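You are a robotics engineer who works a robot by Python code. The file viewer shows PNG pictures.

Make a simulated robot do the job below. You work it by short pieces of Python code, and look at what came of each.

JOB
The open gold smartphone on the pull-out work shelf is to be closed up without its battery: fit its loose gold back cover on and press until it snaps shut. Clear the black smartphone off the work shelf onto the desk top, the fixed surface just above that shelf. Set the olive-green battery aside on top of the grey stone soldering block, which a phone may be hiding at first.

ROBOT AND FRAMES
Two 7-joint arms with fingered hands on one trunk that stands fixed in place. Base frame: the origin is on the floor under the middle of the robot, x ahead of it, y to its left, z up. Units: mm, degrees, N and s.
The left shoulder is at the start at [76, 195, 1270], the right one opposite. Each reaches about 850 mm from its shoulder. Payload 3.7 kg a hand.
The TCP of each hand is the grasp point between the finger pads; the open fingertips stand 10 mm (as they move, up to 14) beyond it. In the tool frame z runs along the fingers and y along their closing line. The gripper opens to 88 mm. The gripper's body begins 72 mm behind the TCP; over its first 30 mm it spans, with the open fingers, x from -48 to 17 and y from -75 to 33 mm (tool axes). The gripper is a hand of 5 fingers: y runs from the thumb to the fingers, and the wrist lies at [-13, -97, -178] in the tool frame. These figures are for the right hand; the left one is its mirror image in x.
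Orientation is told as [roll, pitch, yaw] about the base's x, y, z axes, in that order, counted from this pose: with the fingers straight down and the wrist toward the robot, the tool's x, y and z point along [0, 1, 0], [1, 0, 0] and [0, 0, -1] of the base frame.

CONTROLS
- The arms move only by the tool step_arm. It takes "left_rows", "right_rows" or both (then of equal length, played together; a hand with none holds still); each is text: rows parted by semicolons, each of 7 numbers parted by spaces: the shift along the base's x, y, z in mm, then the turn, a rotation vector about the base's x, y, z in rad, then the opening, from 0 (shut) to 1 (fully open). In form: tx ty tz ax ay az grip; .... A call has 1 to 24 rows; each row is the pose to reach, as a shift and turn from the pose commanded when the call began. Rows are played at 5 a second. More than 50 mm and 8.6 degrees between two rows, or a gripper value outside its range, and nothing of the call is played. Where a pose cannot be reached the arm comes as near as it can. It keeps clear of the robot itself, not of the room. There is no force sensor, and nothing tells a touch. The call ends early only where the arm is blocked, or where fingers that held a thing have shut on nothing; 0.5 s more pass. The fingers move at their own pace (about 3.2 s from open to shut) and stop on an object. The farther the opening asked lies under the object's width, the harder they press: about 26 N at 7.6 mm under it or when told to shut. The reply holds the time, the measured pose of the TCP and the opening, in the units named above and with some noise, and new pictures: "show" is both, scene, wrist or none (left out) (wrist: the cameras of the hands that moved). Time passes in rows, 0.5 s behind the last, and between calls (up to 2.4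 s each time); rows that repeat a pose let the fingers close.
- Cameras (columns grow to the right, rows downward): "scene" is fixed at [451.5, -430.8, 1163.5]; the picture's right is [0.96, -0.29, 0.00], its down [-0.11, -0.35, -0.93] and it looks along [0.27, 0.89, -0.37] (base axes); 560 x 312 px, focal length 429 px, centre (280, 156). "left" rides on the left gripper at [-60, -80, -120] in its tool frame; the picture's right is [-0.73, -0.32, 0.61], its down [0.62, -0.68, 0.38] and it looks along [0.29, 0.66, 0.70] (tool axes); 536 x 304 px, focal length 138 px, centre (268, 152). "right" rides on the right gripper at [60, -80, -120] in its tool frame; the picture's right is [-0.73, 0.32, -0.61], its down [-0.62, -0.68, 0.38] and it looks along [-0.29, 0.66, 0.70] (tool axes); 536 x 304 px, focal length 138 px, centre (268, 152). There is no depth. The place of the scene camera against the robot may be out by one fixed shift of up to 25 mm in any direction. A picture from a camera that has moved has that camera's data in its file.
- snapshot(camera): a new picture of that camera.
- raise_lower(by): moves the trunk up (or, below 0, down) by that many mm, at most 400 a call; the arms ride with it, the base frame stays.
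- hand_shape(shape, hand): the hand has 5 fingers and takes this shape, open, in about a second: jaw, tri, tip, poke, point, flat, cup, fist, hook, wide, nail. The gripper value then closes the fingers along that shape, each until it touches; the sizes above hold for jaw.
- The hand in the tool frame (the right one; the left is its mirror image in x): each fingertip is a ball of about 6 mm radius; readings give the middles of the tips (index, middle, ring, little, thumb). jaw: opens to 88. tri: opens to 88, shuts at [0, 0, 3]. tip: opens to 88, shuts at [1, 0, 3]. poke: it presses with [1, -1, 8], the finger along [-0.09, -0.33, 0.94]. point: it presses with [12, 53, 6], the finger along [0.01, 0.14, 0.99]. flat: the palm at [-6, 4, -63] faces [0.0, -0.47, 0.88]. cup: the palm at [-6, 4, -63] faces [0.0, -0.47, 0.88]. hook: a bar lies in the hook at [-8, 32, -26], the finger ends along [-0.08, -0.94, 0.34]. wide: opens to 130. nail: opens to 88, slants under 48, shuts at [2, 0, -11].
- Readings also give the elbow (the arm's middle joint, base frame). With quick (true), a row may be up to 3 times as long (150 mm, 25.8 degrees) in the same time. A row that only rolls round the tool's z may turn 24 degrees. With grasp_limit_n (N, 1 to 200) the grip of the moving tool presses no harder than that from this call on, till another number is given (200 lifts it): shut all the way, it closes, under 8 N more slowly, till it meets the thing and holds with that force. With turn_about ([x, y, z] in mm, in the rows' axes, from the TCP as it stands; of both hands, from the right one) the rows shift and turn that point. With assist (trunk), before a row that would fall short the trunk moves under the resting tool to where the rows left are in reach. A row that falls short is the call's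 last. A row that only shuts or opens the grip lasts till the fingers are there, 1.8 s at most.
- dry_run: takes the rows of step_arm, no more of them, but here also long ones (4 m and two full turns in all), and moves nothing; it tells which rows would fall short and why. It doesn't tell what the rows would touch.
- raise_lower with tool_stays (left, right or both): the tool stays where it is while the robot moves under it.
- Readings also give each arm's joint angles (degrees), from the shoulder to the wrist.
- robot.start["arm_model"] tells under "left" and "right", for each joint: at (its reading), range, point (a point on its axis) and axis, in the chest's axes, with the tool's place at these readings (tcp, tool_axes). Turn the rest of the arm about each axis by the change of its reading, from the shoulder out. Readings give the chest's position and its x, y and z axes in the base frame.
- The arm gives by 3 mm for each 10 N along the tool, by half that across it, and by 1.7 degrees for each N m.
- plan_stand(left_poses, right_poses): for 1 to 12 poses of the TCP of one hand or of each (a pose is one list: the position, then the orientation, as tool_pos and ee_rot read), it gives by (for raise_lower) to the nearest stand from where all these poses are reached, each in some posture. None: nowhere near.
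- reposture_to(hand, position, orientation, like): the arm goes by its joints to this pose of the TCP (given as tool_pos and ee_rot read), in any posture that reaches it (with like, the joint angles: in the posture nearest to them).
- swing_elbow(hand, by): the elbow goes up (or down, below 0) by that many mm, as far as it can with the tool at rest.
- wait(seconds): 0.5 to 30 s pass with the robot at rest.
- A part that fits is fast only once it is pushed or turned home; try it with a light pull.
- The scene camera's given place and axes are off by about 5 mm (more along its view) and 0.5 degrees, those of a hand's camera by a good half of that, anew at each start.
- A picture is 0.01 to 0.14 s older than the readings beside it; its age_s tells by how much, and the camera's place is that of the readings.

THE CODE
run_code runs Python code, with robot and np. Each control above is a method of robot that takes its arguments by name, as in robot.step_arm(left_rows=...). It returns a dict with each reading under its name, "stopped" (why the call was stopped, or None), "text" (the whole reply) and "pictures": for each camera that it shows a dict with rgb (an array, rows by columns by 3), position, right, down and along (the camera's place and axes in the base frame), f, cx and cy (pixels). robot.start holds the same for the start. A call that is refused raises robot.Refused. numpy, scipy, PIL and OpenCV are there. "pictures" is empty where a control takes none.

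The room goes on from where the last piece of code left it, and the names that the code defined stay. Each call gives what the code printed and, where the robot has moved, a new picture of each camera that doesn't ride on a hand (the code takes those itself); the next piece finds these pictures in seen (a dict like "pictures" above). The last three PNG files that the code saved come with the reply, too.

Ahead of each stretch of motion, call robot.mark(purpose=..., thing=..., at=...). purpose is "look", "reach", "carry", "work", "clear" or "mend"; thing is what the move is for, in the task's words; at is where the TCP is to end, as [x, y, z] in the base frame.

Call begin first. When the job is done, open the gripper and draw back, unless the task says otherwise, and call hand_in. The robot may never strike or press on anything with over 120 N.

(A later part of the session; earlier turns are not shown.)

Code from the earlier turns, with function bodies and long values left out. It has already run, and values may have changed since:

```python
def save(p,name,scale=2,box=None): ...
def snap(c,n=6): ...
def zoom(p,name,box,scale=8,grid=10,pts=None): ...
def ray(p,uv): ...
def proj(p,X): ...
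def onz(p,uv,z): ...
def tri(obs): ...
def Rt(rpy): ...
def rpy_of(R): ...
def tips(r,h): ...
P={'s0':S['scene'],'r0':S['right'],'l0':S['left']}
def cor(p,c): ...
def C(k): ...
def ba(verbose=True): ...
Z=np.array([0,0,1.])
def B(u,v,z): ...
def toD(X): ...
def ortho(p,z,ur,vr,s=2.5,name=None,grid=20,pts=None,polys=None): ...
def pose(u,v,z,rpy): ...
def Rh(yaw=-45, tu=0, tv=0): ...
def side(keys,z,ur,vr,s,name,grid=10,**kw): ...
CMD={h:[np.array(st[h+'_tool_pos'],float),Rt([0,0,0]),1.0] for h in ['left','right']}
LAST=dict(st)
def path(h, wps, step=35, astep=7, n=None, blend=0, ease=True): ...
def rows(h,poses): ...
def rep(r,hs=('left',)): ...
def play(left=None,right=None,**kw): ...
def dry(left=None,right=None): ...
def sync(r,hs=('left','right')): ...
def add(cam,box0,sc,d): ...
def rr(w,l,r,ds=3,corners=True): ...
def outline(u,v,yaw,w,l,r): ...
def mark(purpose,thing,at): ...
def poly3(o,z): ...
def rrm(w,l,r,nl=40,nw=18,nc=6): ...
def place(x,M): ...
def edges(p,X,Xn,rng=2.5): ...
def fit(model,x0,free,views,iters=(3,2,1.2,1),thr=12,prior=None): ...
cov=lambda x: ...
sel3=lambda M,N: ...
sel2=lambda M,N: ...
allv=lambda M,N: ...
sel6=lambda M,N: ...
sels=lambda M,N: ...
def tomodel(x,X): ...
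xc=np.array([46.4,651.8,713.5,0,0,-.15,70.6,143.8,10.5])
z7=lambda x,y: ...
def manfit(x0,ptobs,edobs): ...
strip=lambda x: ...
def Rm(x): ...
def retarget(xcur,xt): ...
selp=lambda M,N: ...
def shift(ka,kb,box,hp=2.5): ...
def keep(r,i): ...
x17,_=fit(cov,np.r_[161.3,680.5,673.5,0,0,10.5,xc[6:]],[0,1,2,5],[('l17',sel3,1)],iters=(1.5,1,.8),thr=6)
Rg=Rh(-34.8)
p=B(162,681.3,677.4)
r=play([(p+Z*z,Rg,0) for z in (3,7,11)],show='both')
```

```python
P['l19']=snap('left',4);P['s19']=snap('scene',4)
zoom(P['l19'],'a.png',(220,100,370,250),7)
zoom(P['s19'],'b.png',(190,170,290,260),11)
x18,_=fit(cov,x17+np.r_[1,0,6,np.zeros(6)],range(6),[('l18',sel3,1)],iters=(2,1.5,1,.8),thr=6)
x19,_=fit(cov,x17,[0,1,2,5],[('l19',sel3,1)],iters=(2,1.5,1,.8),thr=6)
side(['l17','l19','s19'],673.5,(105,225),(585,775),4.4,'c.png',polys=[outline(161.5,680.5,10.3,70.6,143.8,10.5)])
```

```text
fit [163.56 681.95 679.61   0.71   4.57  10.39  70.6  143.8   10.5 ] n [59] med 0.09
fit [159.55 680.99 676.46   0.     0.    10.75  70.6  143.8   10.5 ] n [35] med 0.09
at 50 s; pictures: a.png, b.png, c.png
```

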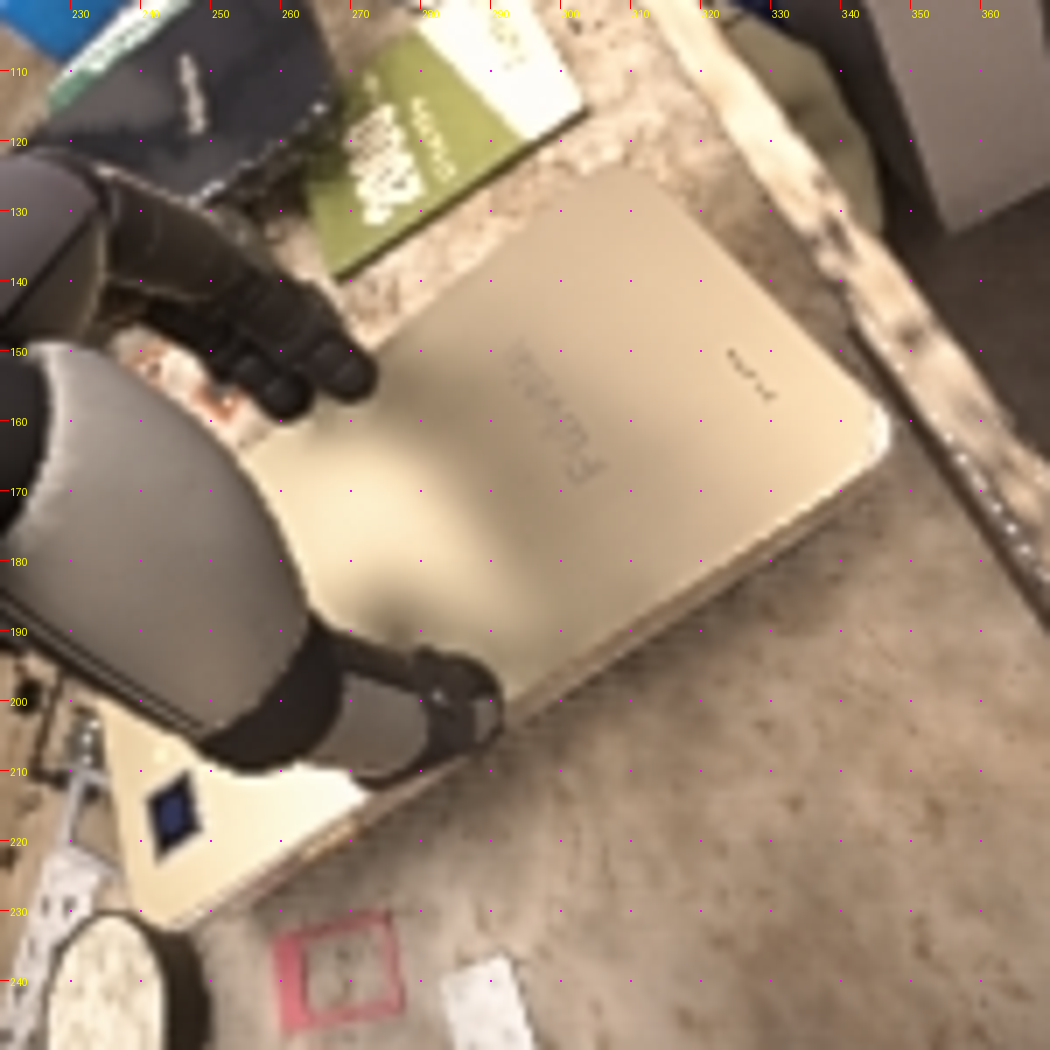

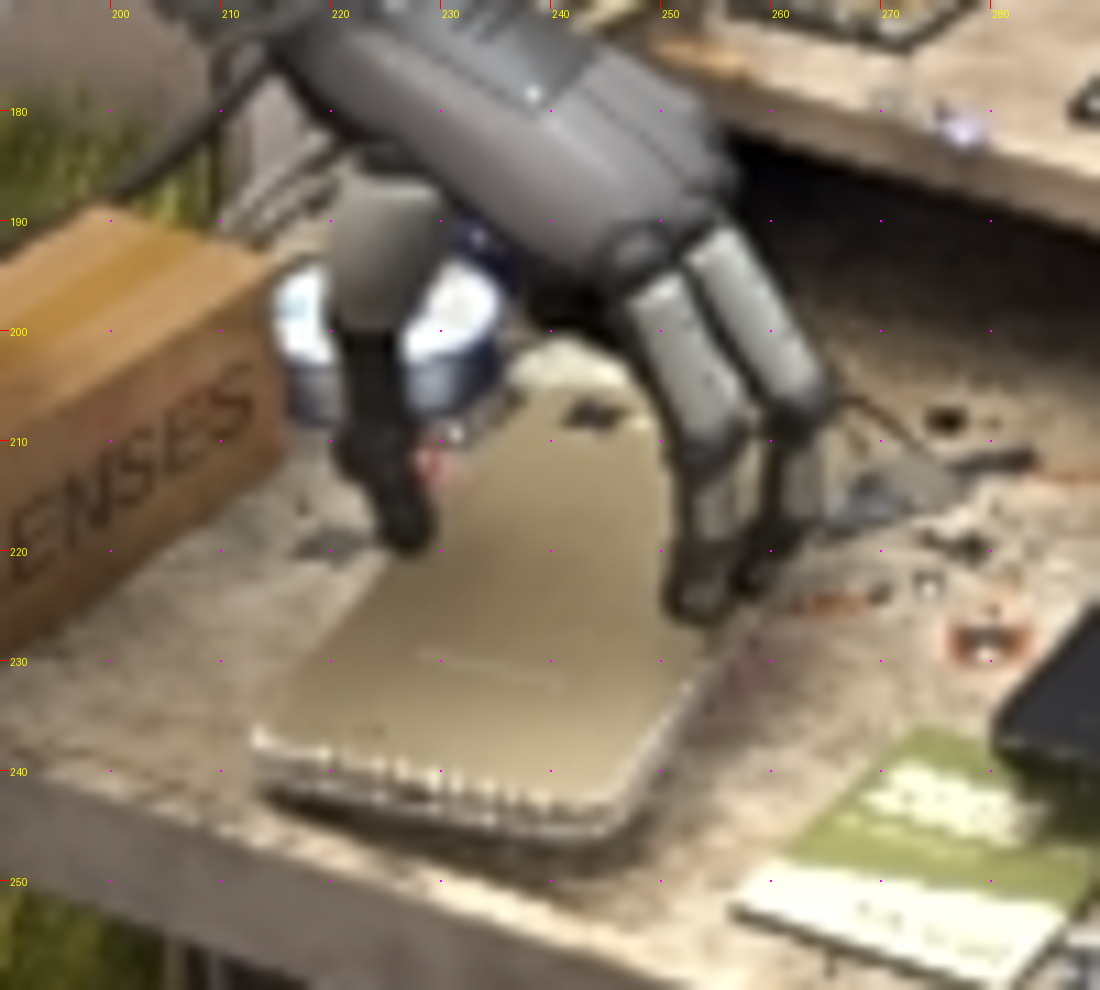

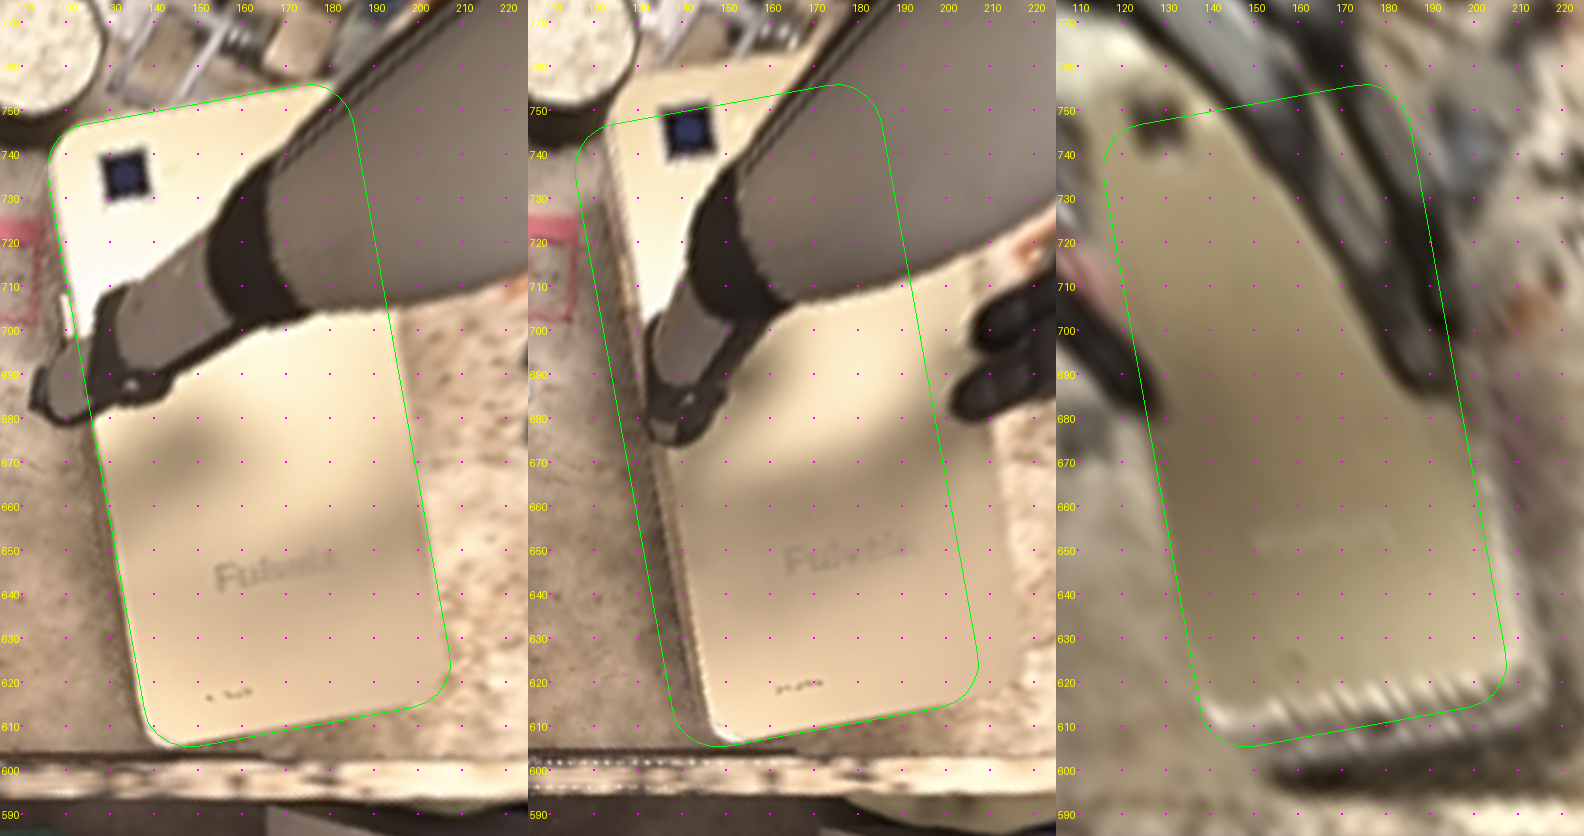

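```python
mark('carry','gold smartphone',B(161,680,682))
r=play([(B(161.7,681,686.5),Rh(-39),0),(B(161.3,680.5,684),Rh(-43.5),0),(B(161,680,681.8),Rh(-45),0)])
mark('clear','gold smartphone',B(175,680,730))
r=play([(B(161,680,682),Rh(-45),.8),(B(161,680,690),Rh(-45),.87),(B(164,680,708),Rh(-45),.94),(B(175,680,730),Rh(-45),1)])
P['l20']=snap('left',4);P['s20']=snap('scene',4)
save(P['l20'],'a.png',3)
zoom(P['s20'],'b.png',(190,160,370,290),7)
x20,_=fit(cov,np.r_[161.5,680,673,0,0,0,xc[6:]],[0,1,2,5],[('l20',sel3,1)],iters=(3,2,1.5,1,.8),thr=6)
side(['l20','s20'],673.5,(105,225),(585,775),4.4,'c.png',polys=[outline(160.6,677.5,0,70.6,143.8,10.5)])
```

```text
t 51.4 stop None left D [161.22 678.54 681.2 ] cmd [161.  680.  681.8] rot [-0.3, 0.2, -44.8] w 53.8 q [32.2, 27.7, 6.2, 68.7, 58.4, -70.6, -66.3] elb [-77.07 419.74 898.7 ]
t 53.7 stop None left D [174.73 679.46 728.6 ] cmd [175. 680. 730.] rot [-0.2, 0.1, -44.8] w 86.5 q [33.0, 28.2, 6.8, 76.3, 56.5, -76.1, -59.4] elb [-74.81 425.68 902.9 ]
fit [163.97 680.87 672.98   0.     0.     0.3   70.6  143.8   10.5 ] n [75] med 0.11
at 54 s; pictures: scene, a.png, b.png, c.png
```

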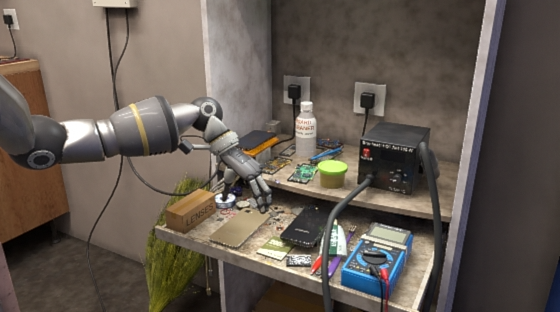

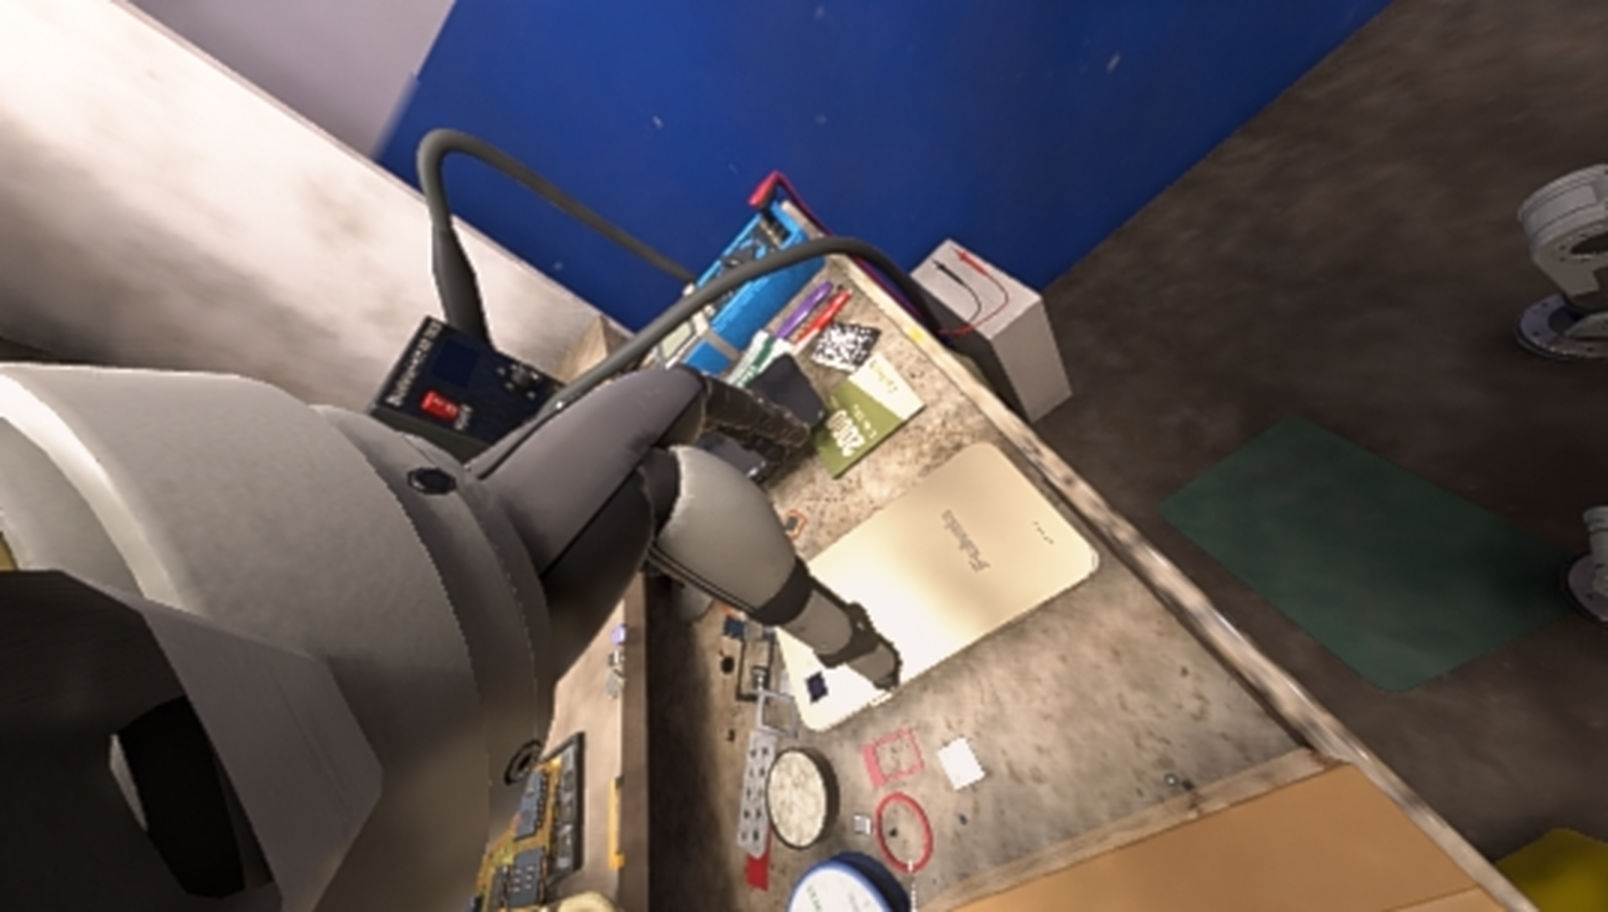

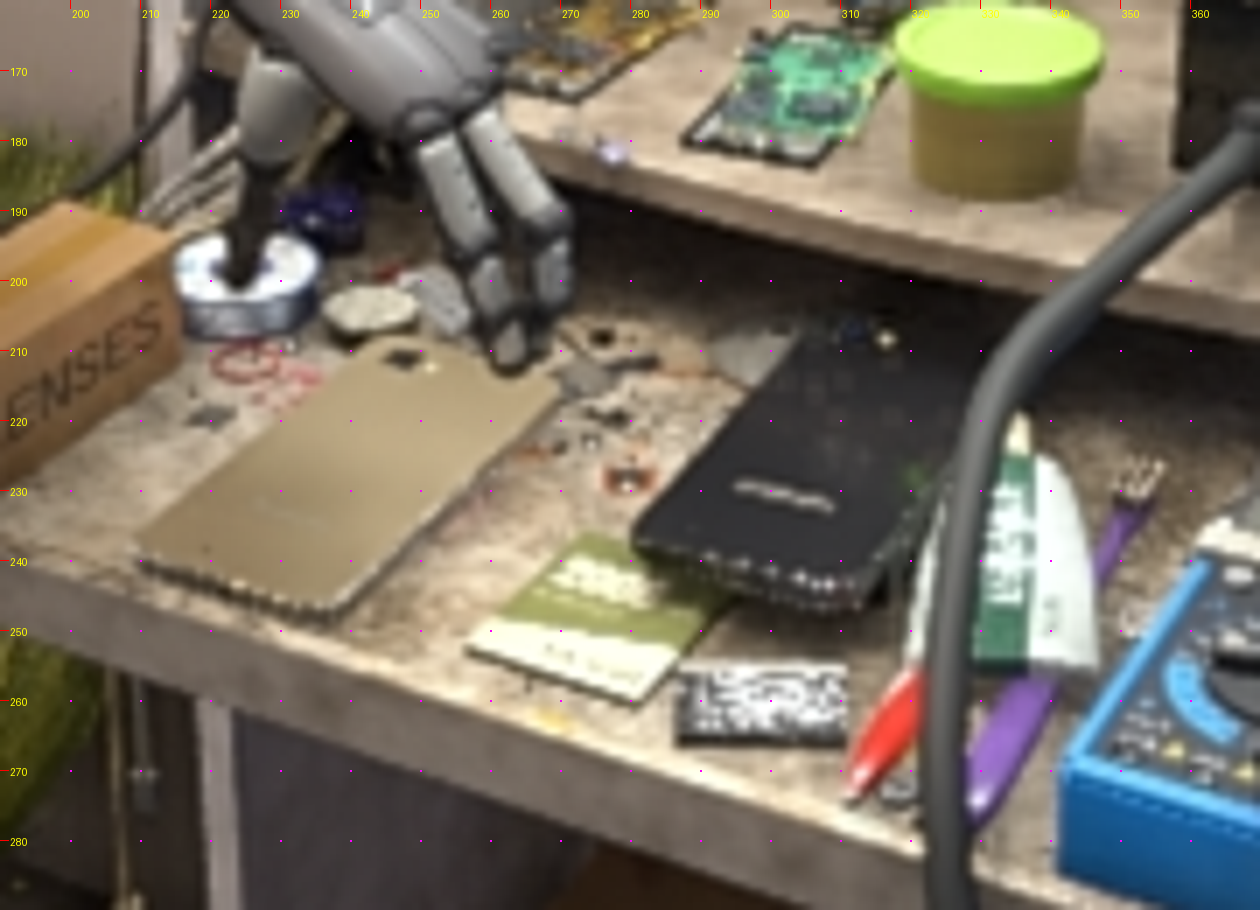

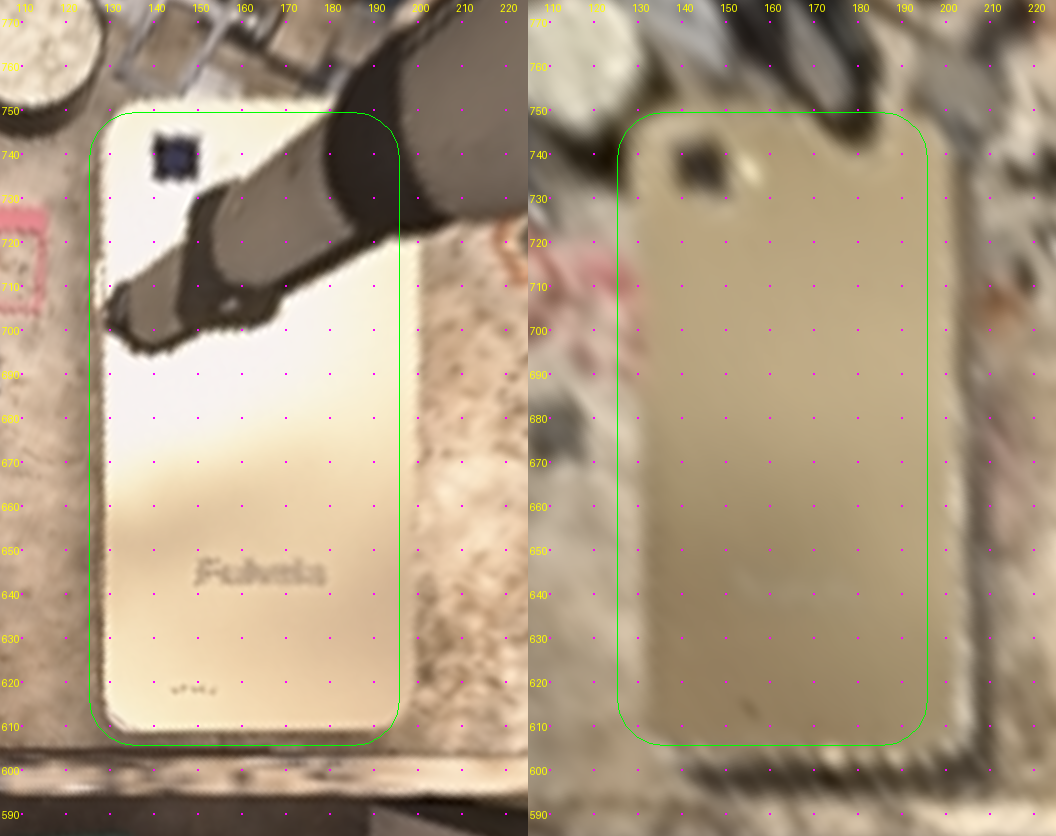

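```python
dry(path('left',[(B(300,712,728),Rh(-45,5),1)]))
dry([(B(300,930,745),Rh(-45,5),1)])
dry([(B(300,930,745),Rh(-45,15),1)])
side(['r0','l1','l15','s20'],688,(240,380),(640,840),2.85,'a.png',polys=[outline(302,739,0,72,150,9)])
zoom(P['l15'],'b.png',(215,75,325,160),10)
```

```text
every row is in reach
left fingertips at the last pose, as now bent (base frame): [[745.0, 251.0, 725.0], [755.0, 260.0, 725.0], [722.0, 307.0, 775.0], [729.0, 313.0, 782.0], [679.0, 326.0, 726.0]]
left hand would fall short: row 1 (row 1: the arm is stretched; short by 153.0 mm and 3.0 degrees; the last pose is in reach with the trunk moved by -150.0 mm; with assist the robot looks for a place from which the rows are in reach)
left fingertips at the last pose, as now bent (base frame): [[899.0, 405.0, 742.0], [909.0, 415.0, 742.0], [877.0, 461.0, 792.0], [883.0, 468.0, 799.0], [833.0, 480.0, 743.0]]
left hand would fall short: row 1 (row 1: the arm is stretched; short by 134.0 mm and 7.0 degrees; the last pose is in reach with the trunk moved by -100.0 mm; with assist the robot looks for a place from which the rows are in reach)
left fingertips at the last pose, as now bent (base frame): [[900.0, 405.0, 740.0], [909.0, 415.0, 743.0], [871.0, 455.0, 794.0], [876.0, 461.0, 803.0], [834.0, 480.0, 744.0]]
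at 54 s; pictures: scene, a.png, b.png
```

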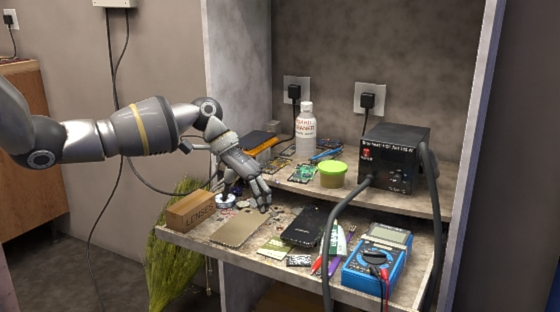

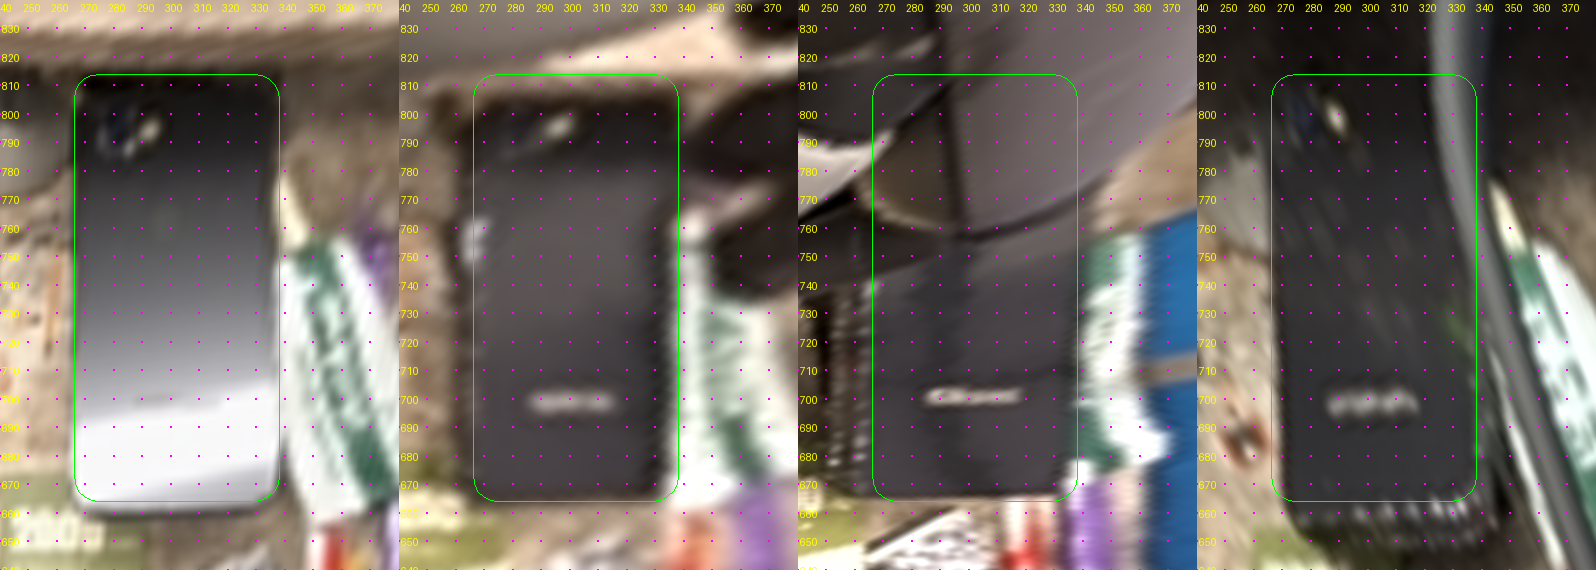

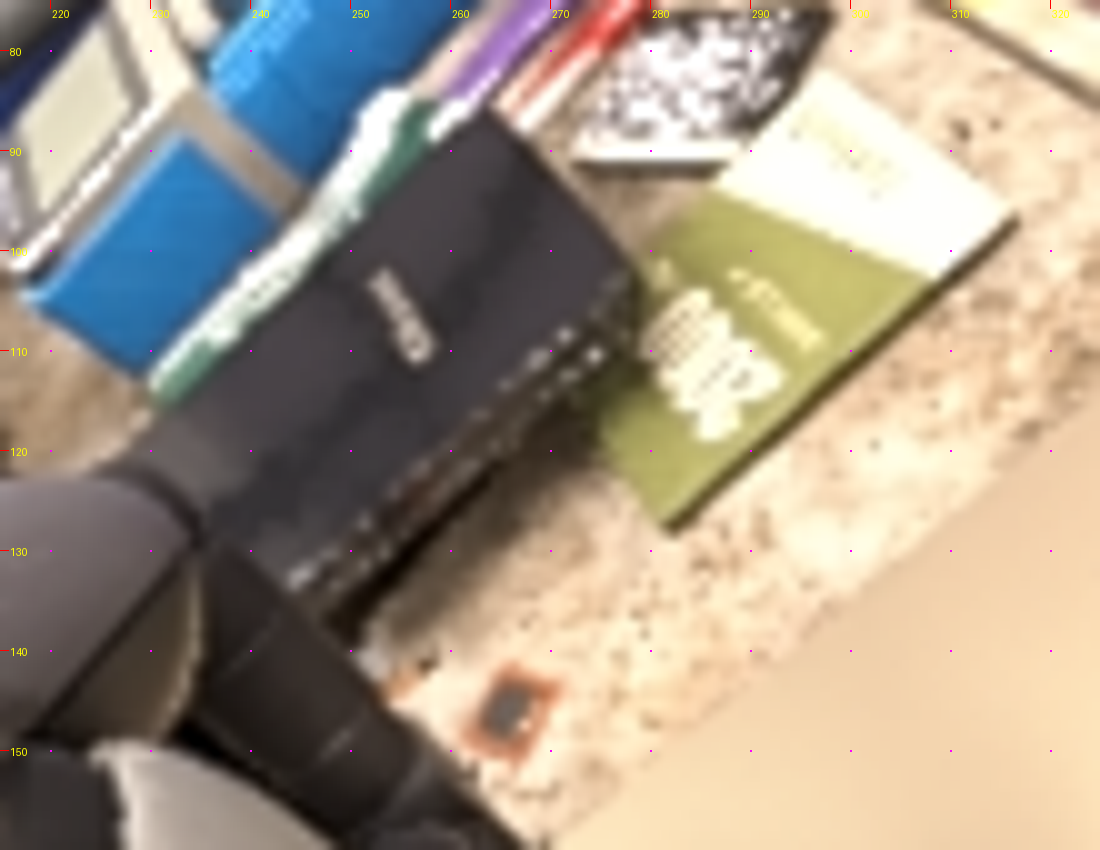

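```python
mark('reach','black smartphone',B(301,714,687))
r=play(path('left',[(B(296,710,730),Rh(-45,3),1)]))
P['l21']=snap('left',3)
r=robot.raise_lower(by=-185,tool_stays='left');print(r['text']);rep(r,('left','right'))
P['l22']=snap('left',4);P['s22']=snap('scene',4);R22=dict(LAST)
save(P['l22'],'a.png',3)
save(P['s22'],'b.png',3)
side(['l21','l22','s22'],687.3,(240,380),(640,840),3.6,'c.png',polys=[outline(301,736,0,71,146,9)])
```

```text
t 55.2 stop None left D [295.85 709.09 728.6 ] cmd [296. 710. 730.] rot [3.1, 0.2, -45.0] w 86.5 q [51.7, 20.1, -3.3, 55.9, 48.0, -67.4, -60.3] elb [ 20.58 460.26 933.8 ]
time_s: 57.6
left_tool_pos: [709.2, 293.5, 730.0]
left_ee_rot: [3.3, 0.1, -44.9]
left_width: 86.5
left_shape: tri
left_fingertips: [[-6.9, 49.6, 2.2], [7.3, 50.6, 3.4], [21.0, -6.0, -47.0], [30.6, -5.5, -52.1], [-0.2, -50.2, 0.7]]
left_joint angles: [61.3, 28.3, 5.5, 103.0, 51.9, -91.7, -37.5]
left_elbow: [367.8, 357.8, 765.3]
left hand out of reach, approached as far as the arm can: row 1
right_tool_pos: [464.0, -173.0, 555.7]
right_ee_rot: [2.9, 8.1, 20.2]
right_width: 87.6
right_shape: jaw
right_fingertips: [[4.1, 48.9, 2.3], [-8.5, 50.3, 3.3], [-23.0, 49.5, 0.4], [-35.8, 48.1, -16.2], [0.0, -50.6, 0.8]]
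right_joint angles: [12.7, 28.1, -12.4, 129.2, -163.9, 62.7, -172.4]
right_elbow: [125.2, -344.8, 763.9]
trunk travel left (down, up): [-65.0, 350.0]
chest position: [235.6, -0.2, 1047.5]
chest axes: [[0.7307, 0.0, -0.6827], [0.0, 1.0, 0.0], [0.6827, 0.0, 0.7307]]
the right hand was carried 35.0 mm aside
t 57.6 stop None left D [293.94 709.02 730.  ] cmd [296. 710. 730.] rot [3.3, 0.1, -44.9] w 86.5 q [61.3, 28.3, 5.5, 103.0, 51.9, -91.7, -37.5] elb [  7.07 513.08 765.3 ]
t 57.6 stop None right D [450.43 205.77 555.7 ] cmd [473.76 233.35 730.  ] rot [2.9, 8.1, 20.2] w 87.6 q [12.7, 28.1, -12.4, 129.2, -163.9, 62.7, -172.4] elb [ 332.34 -155.28  763.9 ]
at 58 s; pictures: scene, a.png, b.png, c.png
```

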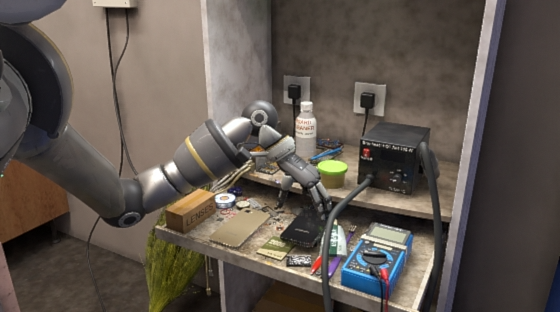

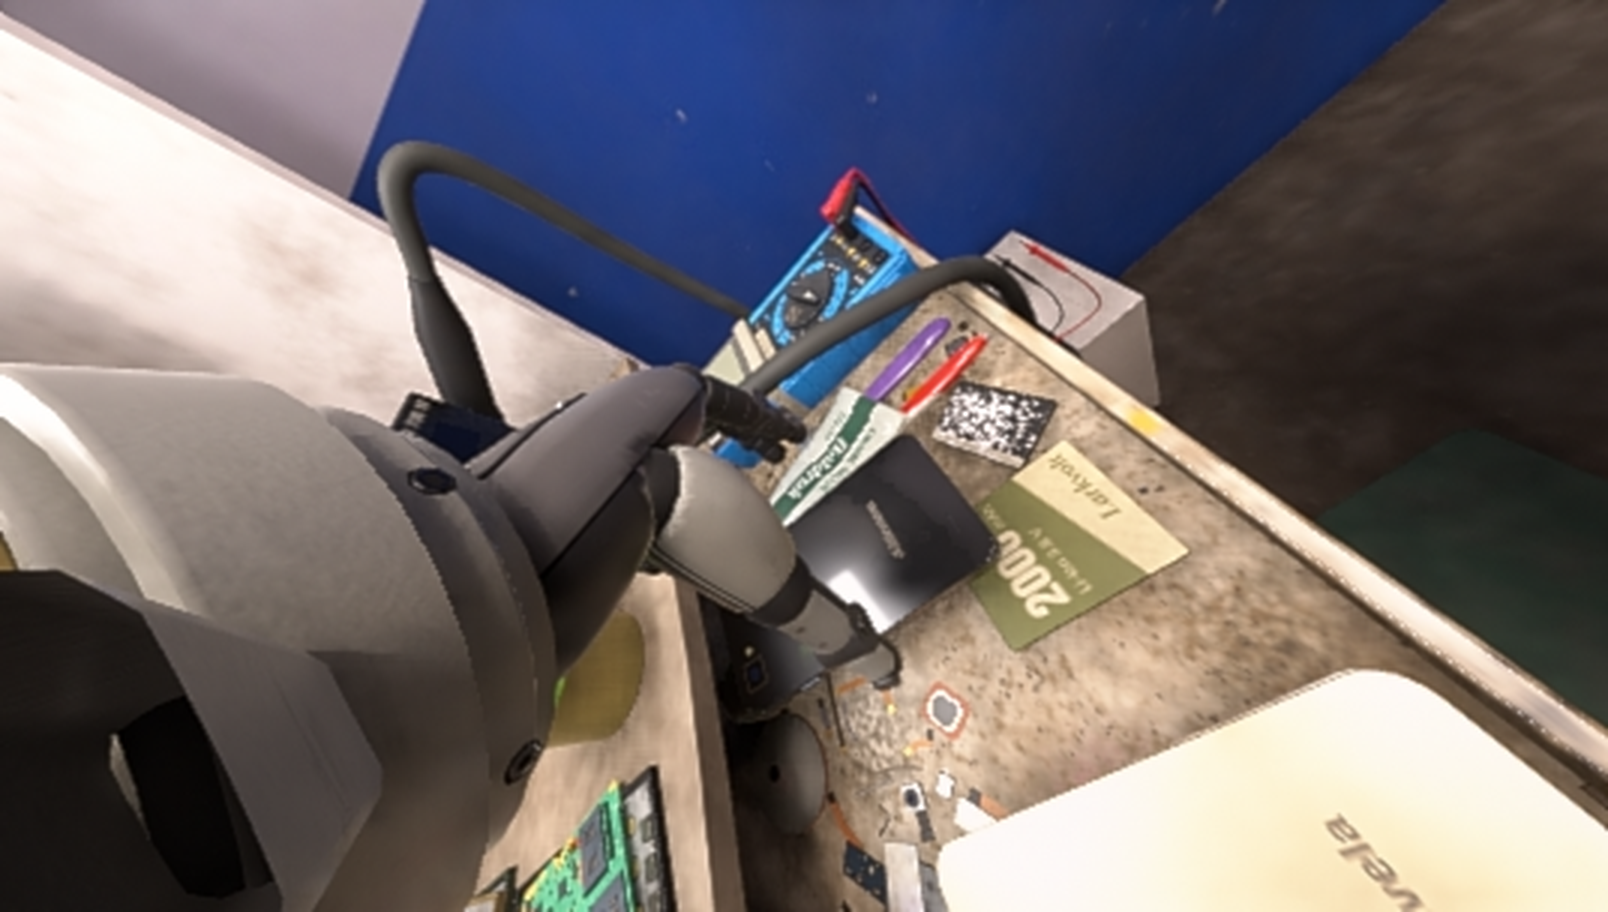

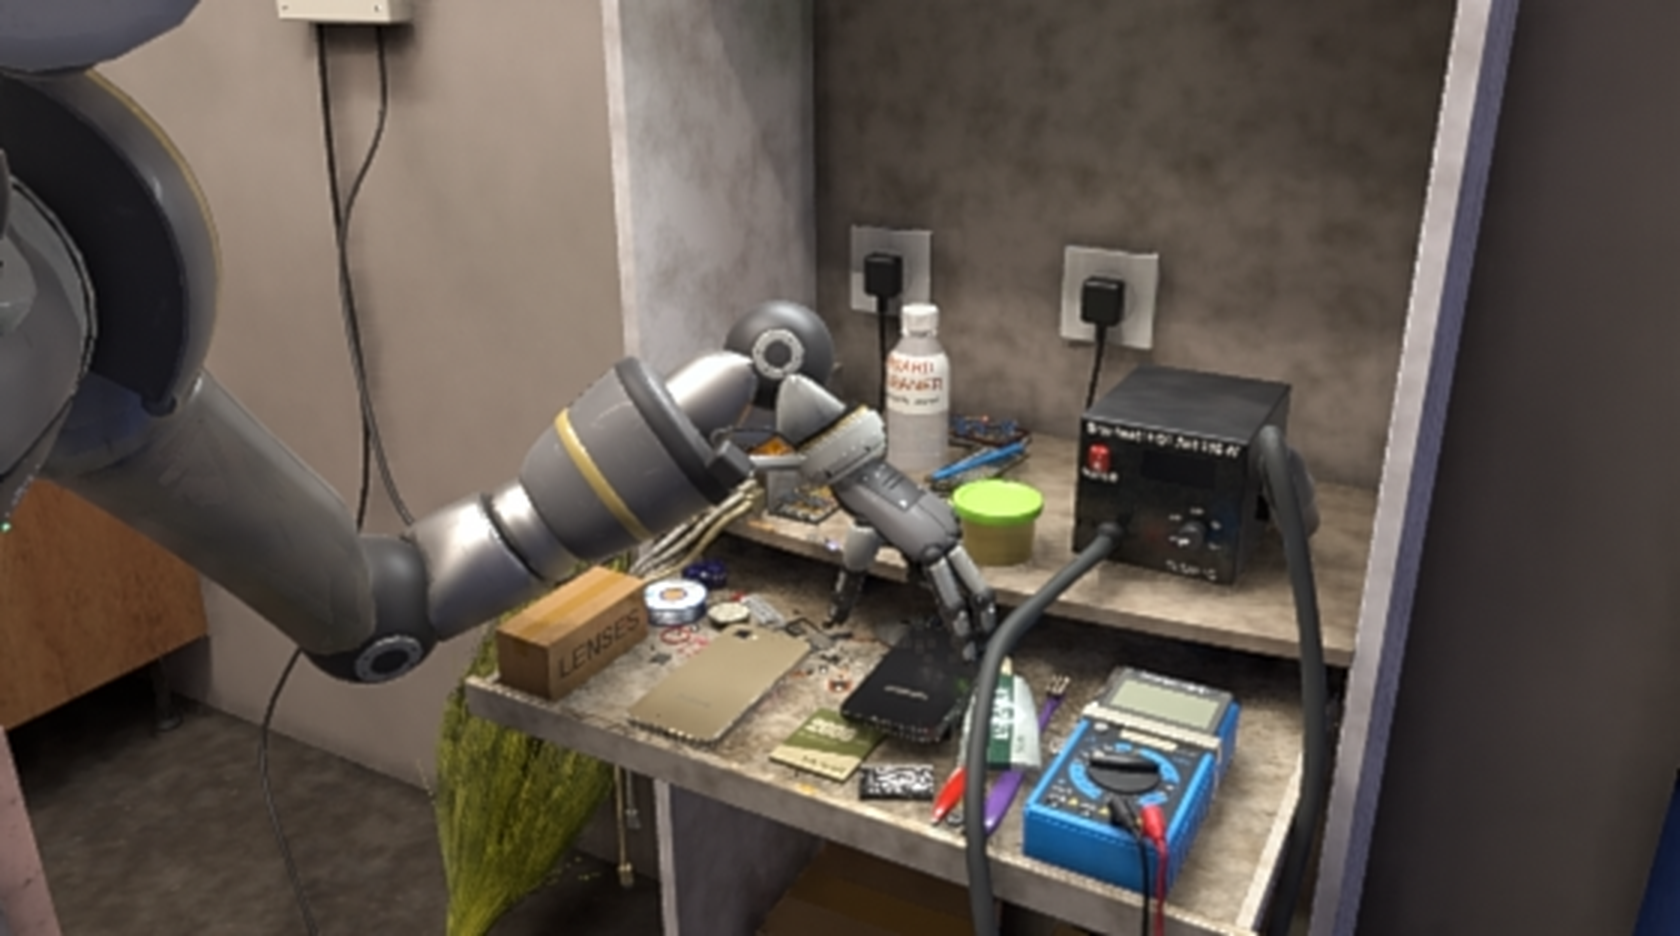

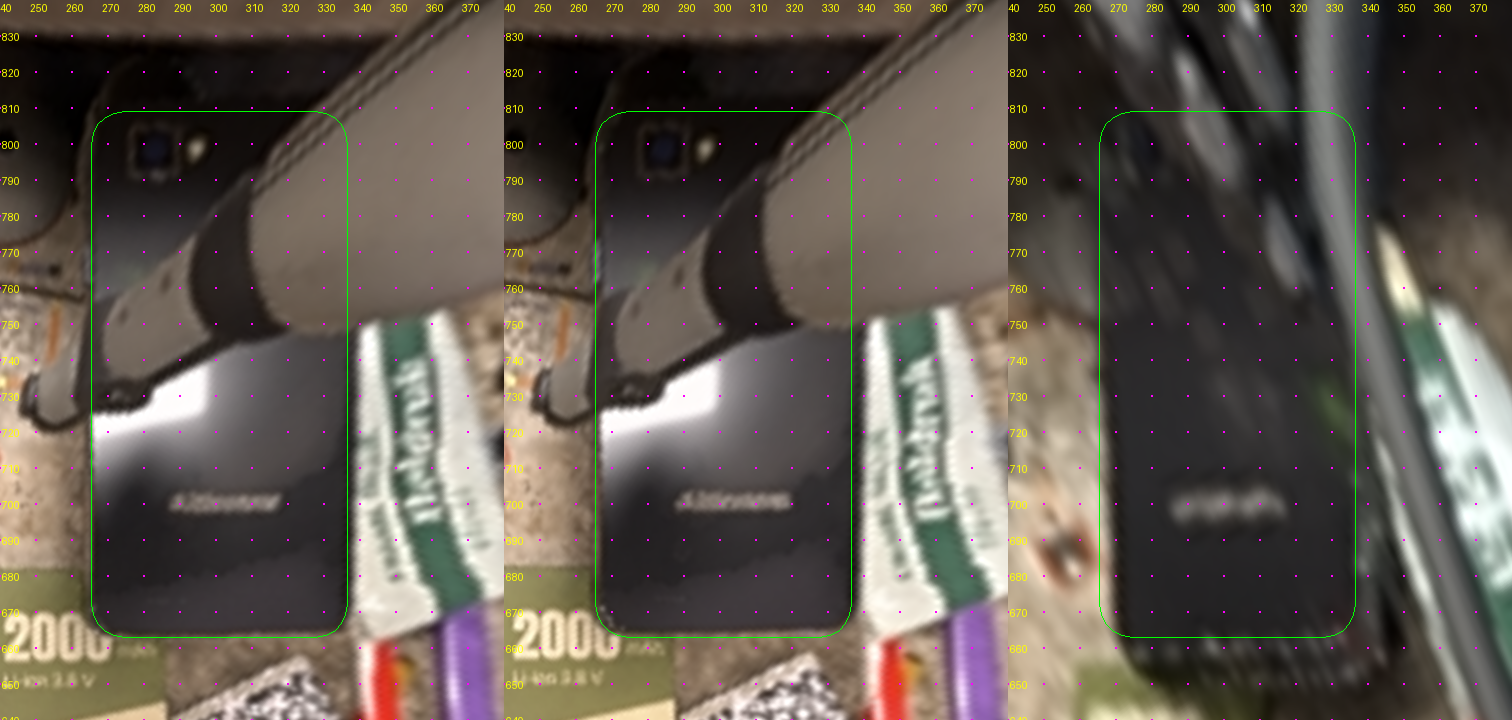

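```python
sync(R22,('right',))
print(robot.dry_run(left_rows='0 0 0 0 0 0 1')['text']);print(CMD['left'][0]+np.array(R22['left_fingertips'])@CMD['left'][1].T)
for tu in (0,3,6):
  for v in (925,940,955):
    t=robot.dry_run(left_rows=rows('left',path('left',[(B(300,700,815),Rh(-45,tu),0),(B(300,v,815),None,0),(B(300,v,743),None,0)],step=40)))['text']
    print(tu,v,t.split('\n')[0])
def bright(k,g=.5):
    q=C(k);q['rgb']=255*(np.clip(q['rgb'],0,255)/255)**g;return q
ortho(bright('l22'),687.3,(240,380),(640,840),5,'a.png',grid=10)
zoom(bright('l22'),'b.png',(230,130,350,250),8)
zoom(bright('s20'),'c.png',(270,195,350,260),12)
```

```text
every row is in reach
left fingertips at the last pose, as now bent (base frame): [[740.0, 252.0, 727.0], [750.0, 262.0, 726.0], [719.0, 310.0, 776.0], [725.0, 316.0, 783.0], [674.0, 328.0, 728.0]]
[[741.63 252.88 727.44]
 [752.41 262.24 726.99]
 [720.2  310.07 778.03]
 [727.14 316.31 783.63]
 [675.74 328.12 729.29]]
0 925 left hand would fall short: row 10, 11, 12 (row 10: the arm is stretched; short by 8.0 mm and 0.0 degrees; no clear posture reaches the last pose from here; it does with the tool turned by [21.0, -21.0, 0.0] degrees about the base axes; with assist the robot looks for a place from which the rows are in reach)
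0 940 left hand would fall short: row 10, 11, 12, 13 (row 10: the arm is stretched; short by 16.0 mm and 0.0 degrees; no clear posture reaches the last pose from here; it does with the tool turned by [21.0, -21.0, 0.0] degrees about the base axes; with assist the robot looks for a place from which the rows are in reach)
0 955 left hand would fall short: row 10, 11, 12, 13 (row 10: the arm is stretched; short by 29.0 mm and 0.0 degrees; no clear posture reaches the last pose from here; with assist the robot looks for a place from which the rows are in reach)
3 925 every row is in reach
3 940 left hand would fall short: row 10, 11, 12, 13 (row 10: the arm is stretched; short by 7.0 mm and 0.0 degrees; no clear posture reaches the last pose from here; it does with the tool turned by [21.0, -21.0, 0.0] degrees about the base axes; with assist the robot looks for a place from which the rows are in reach)
3 955 left hand would fall short: row 10, 11, 12, 13 (row 10: the arm is stretched; short by 20.0 mm and 0.0 degrees; no clear posture reaches the last pose from here; it does with the tool turned by [21.0, -21.0, 0.0] degrees about the base axes; with assist the robot looks for a place from which the rows are in reach)
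6 925 every row is in reach
6 940 left hand would fall short: row 12, 13 (row 12: the arm is stretched; short by 22.0 mm and 0.0 degrees; no clear posture reaches the last pose from here; it does with the tool turned by [21.0, -21.0, 0.0] degrees about the base axes; with assist the robot looks for a place from which the rows are in reach)
6 955 left hand would fall short: row 10, 11, 12, 13 (row 10: the arm is stretched; short by 11.0 mm and 0.0 degrees; no clear posture reaches the last pose from here; it does with the tool turned by [21.0, -21.0, 0.0] degrees about the base axes; with assist the robot looks for a place from which the rows are in reach)
at 58 s; pictures: scene, a.png, b.png, c.png
```

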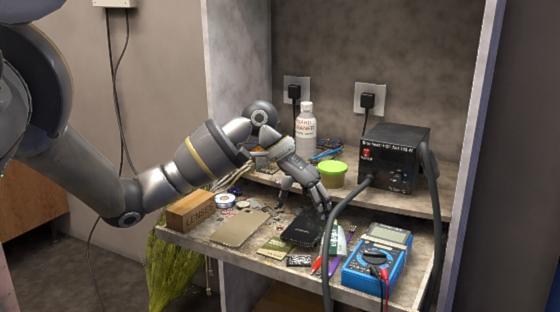

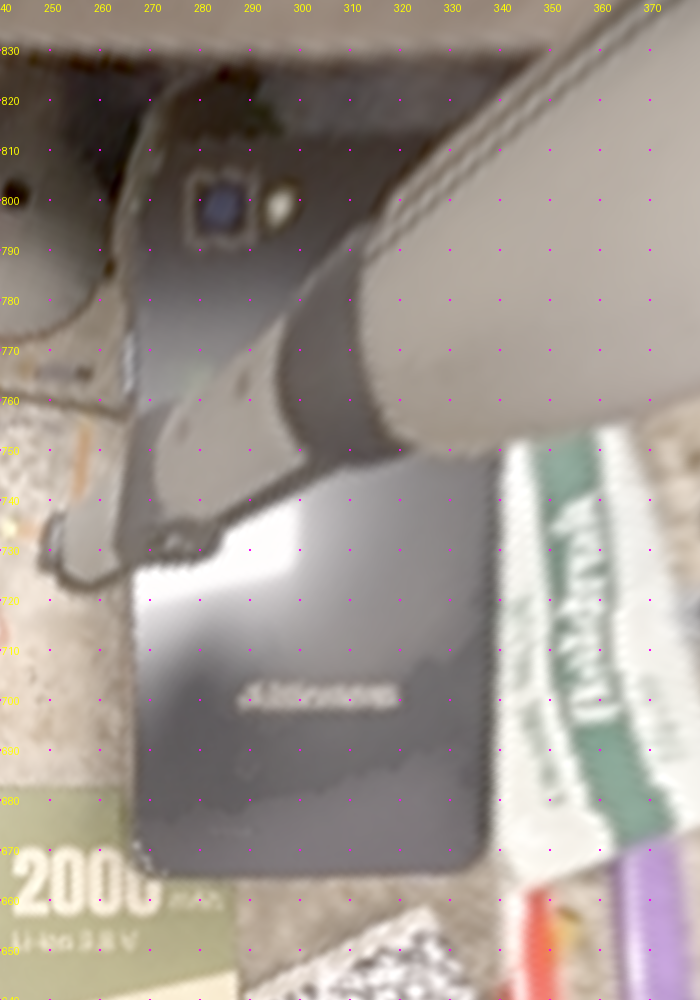

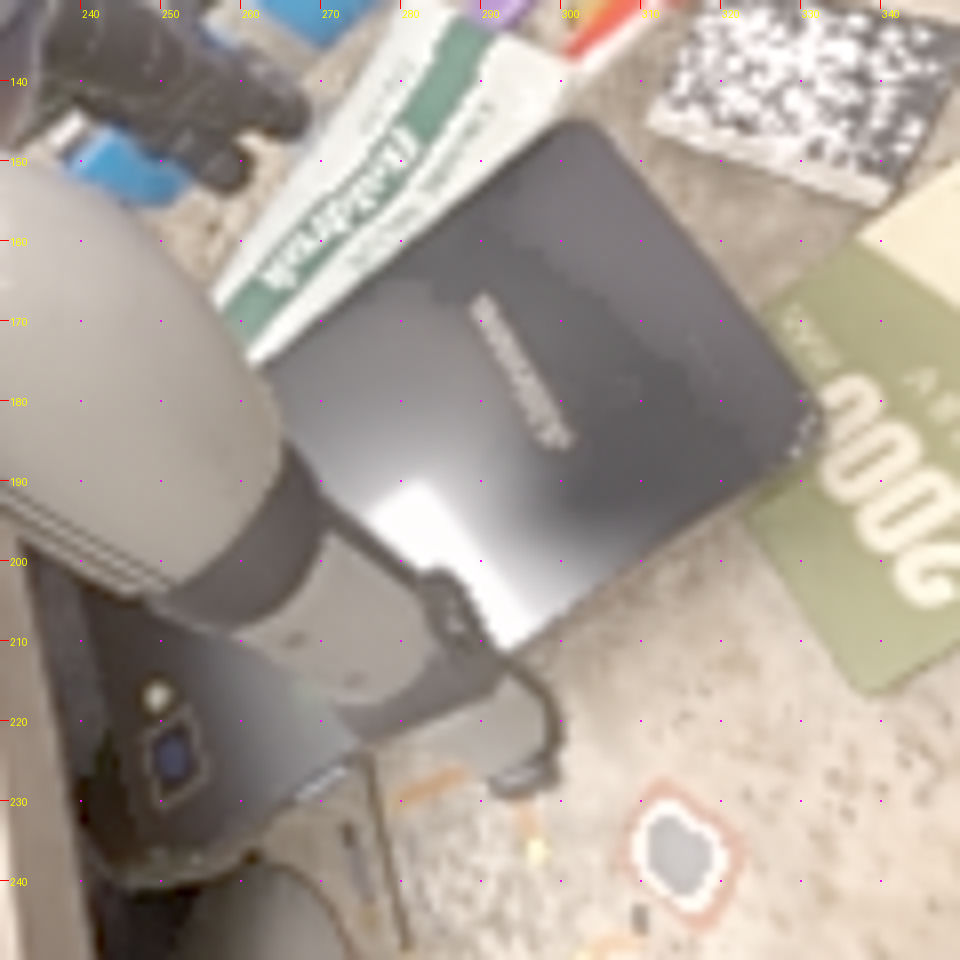

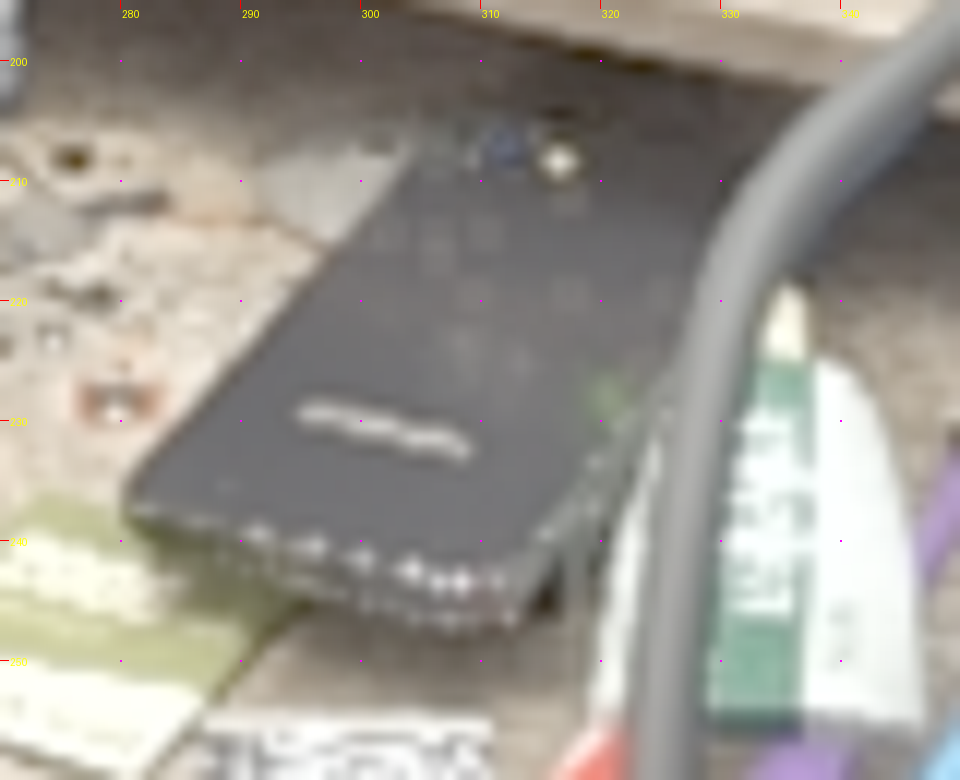

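```python
Rg=Rh(-45,9);p=B(303,713.5,688)
r=play(path('left',[(p+Z*20,Rg,.96),(p,Rg,.94)],n=5));print(r['left_fingertips']);print(toD(tips(r,'left')))
P['l23']=snap('left',4);P['s23']=snap('scene',4);R23=dict(LAST)
zoom(bright('l23',.7),'a.png',(220,100,370,240),7,pts=proj(C('l23'),tips(r,'left')))
zoom(bright('s23',.7),'b.png',(260,170,360,270),10,pts=proj(C('s23'),tips(r,'left')))
side(['l22','l23'],687.3,(240,380),(640,840),4,'c.png',polys=[outline(302,738.5,0,72,148,9)])
```

```text
t 59.0 stop None left D [301.58 711.84 687.2 ] cmd [303.  713.5 688. ] rot [8.8, 0.6, -44.9] w 83.6 q [57.3, 27.0, 2.9, 101.5, 46.4, -82.8, -41.8] elb [  6.72 494.9  754.  ]
[[-6.9, 48.0, 3.5], [6.6, 47.6, 2.4], [21.0, -6.0, -47.0], [30.6, -5.5, -52.1], [-0.3, -48.7, 1.3]]
[[349.54 705.64 682.18]
 [349.15 718.82 685.34]
 [296.08 725.4  736.92]
 [296.63 734.11 743.42]
 [252.87 711.66 686.38]]
at 59 s; pictures: scene, a.png, b.png, c.png
```

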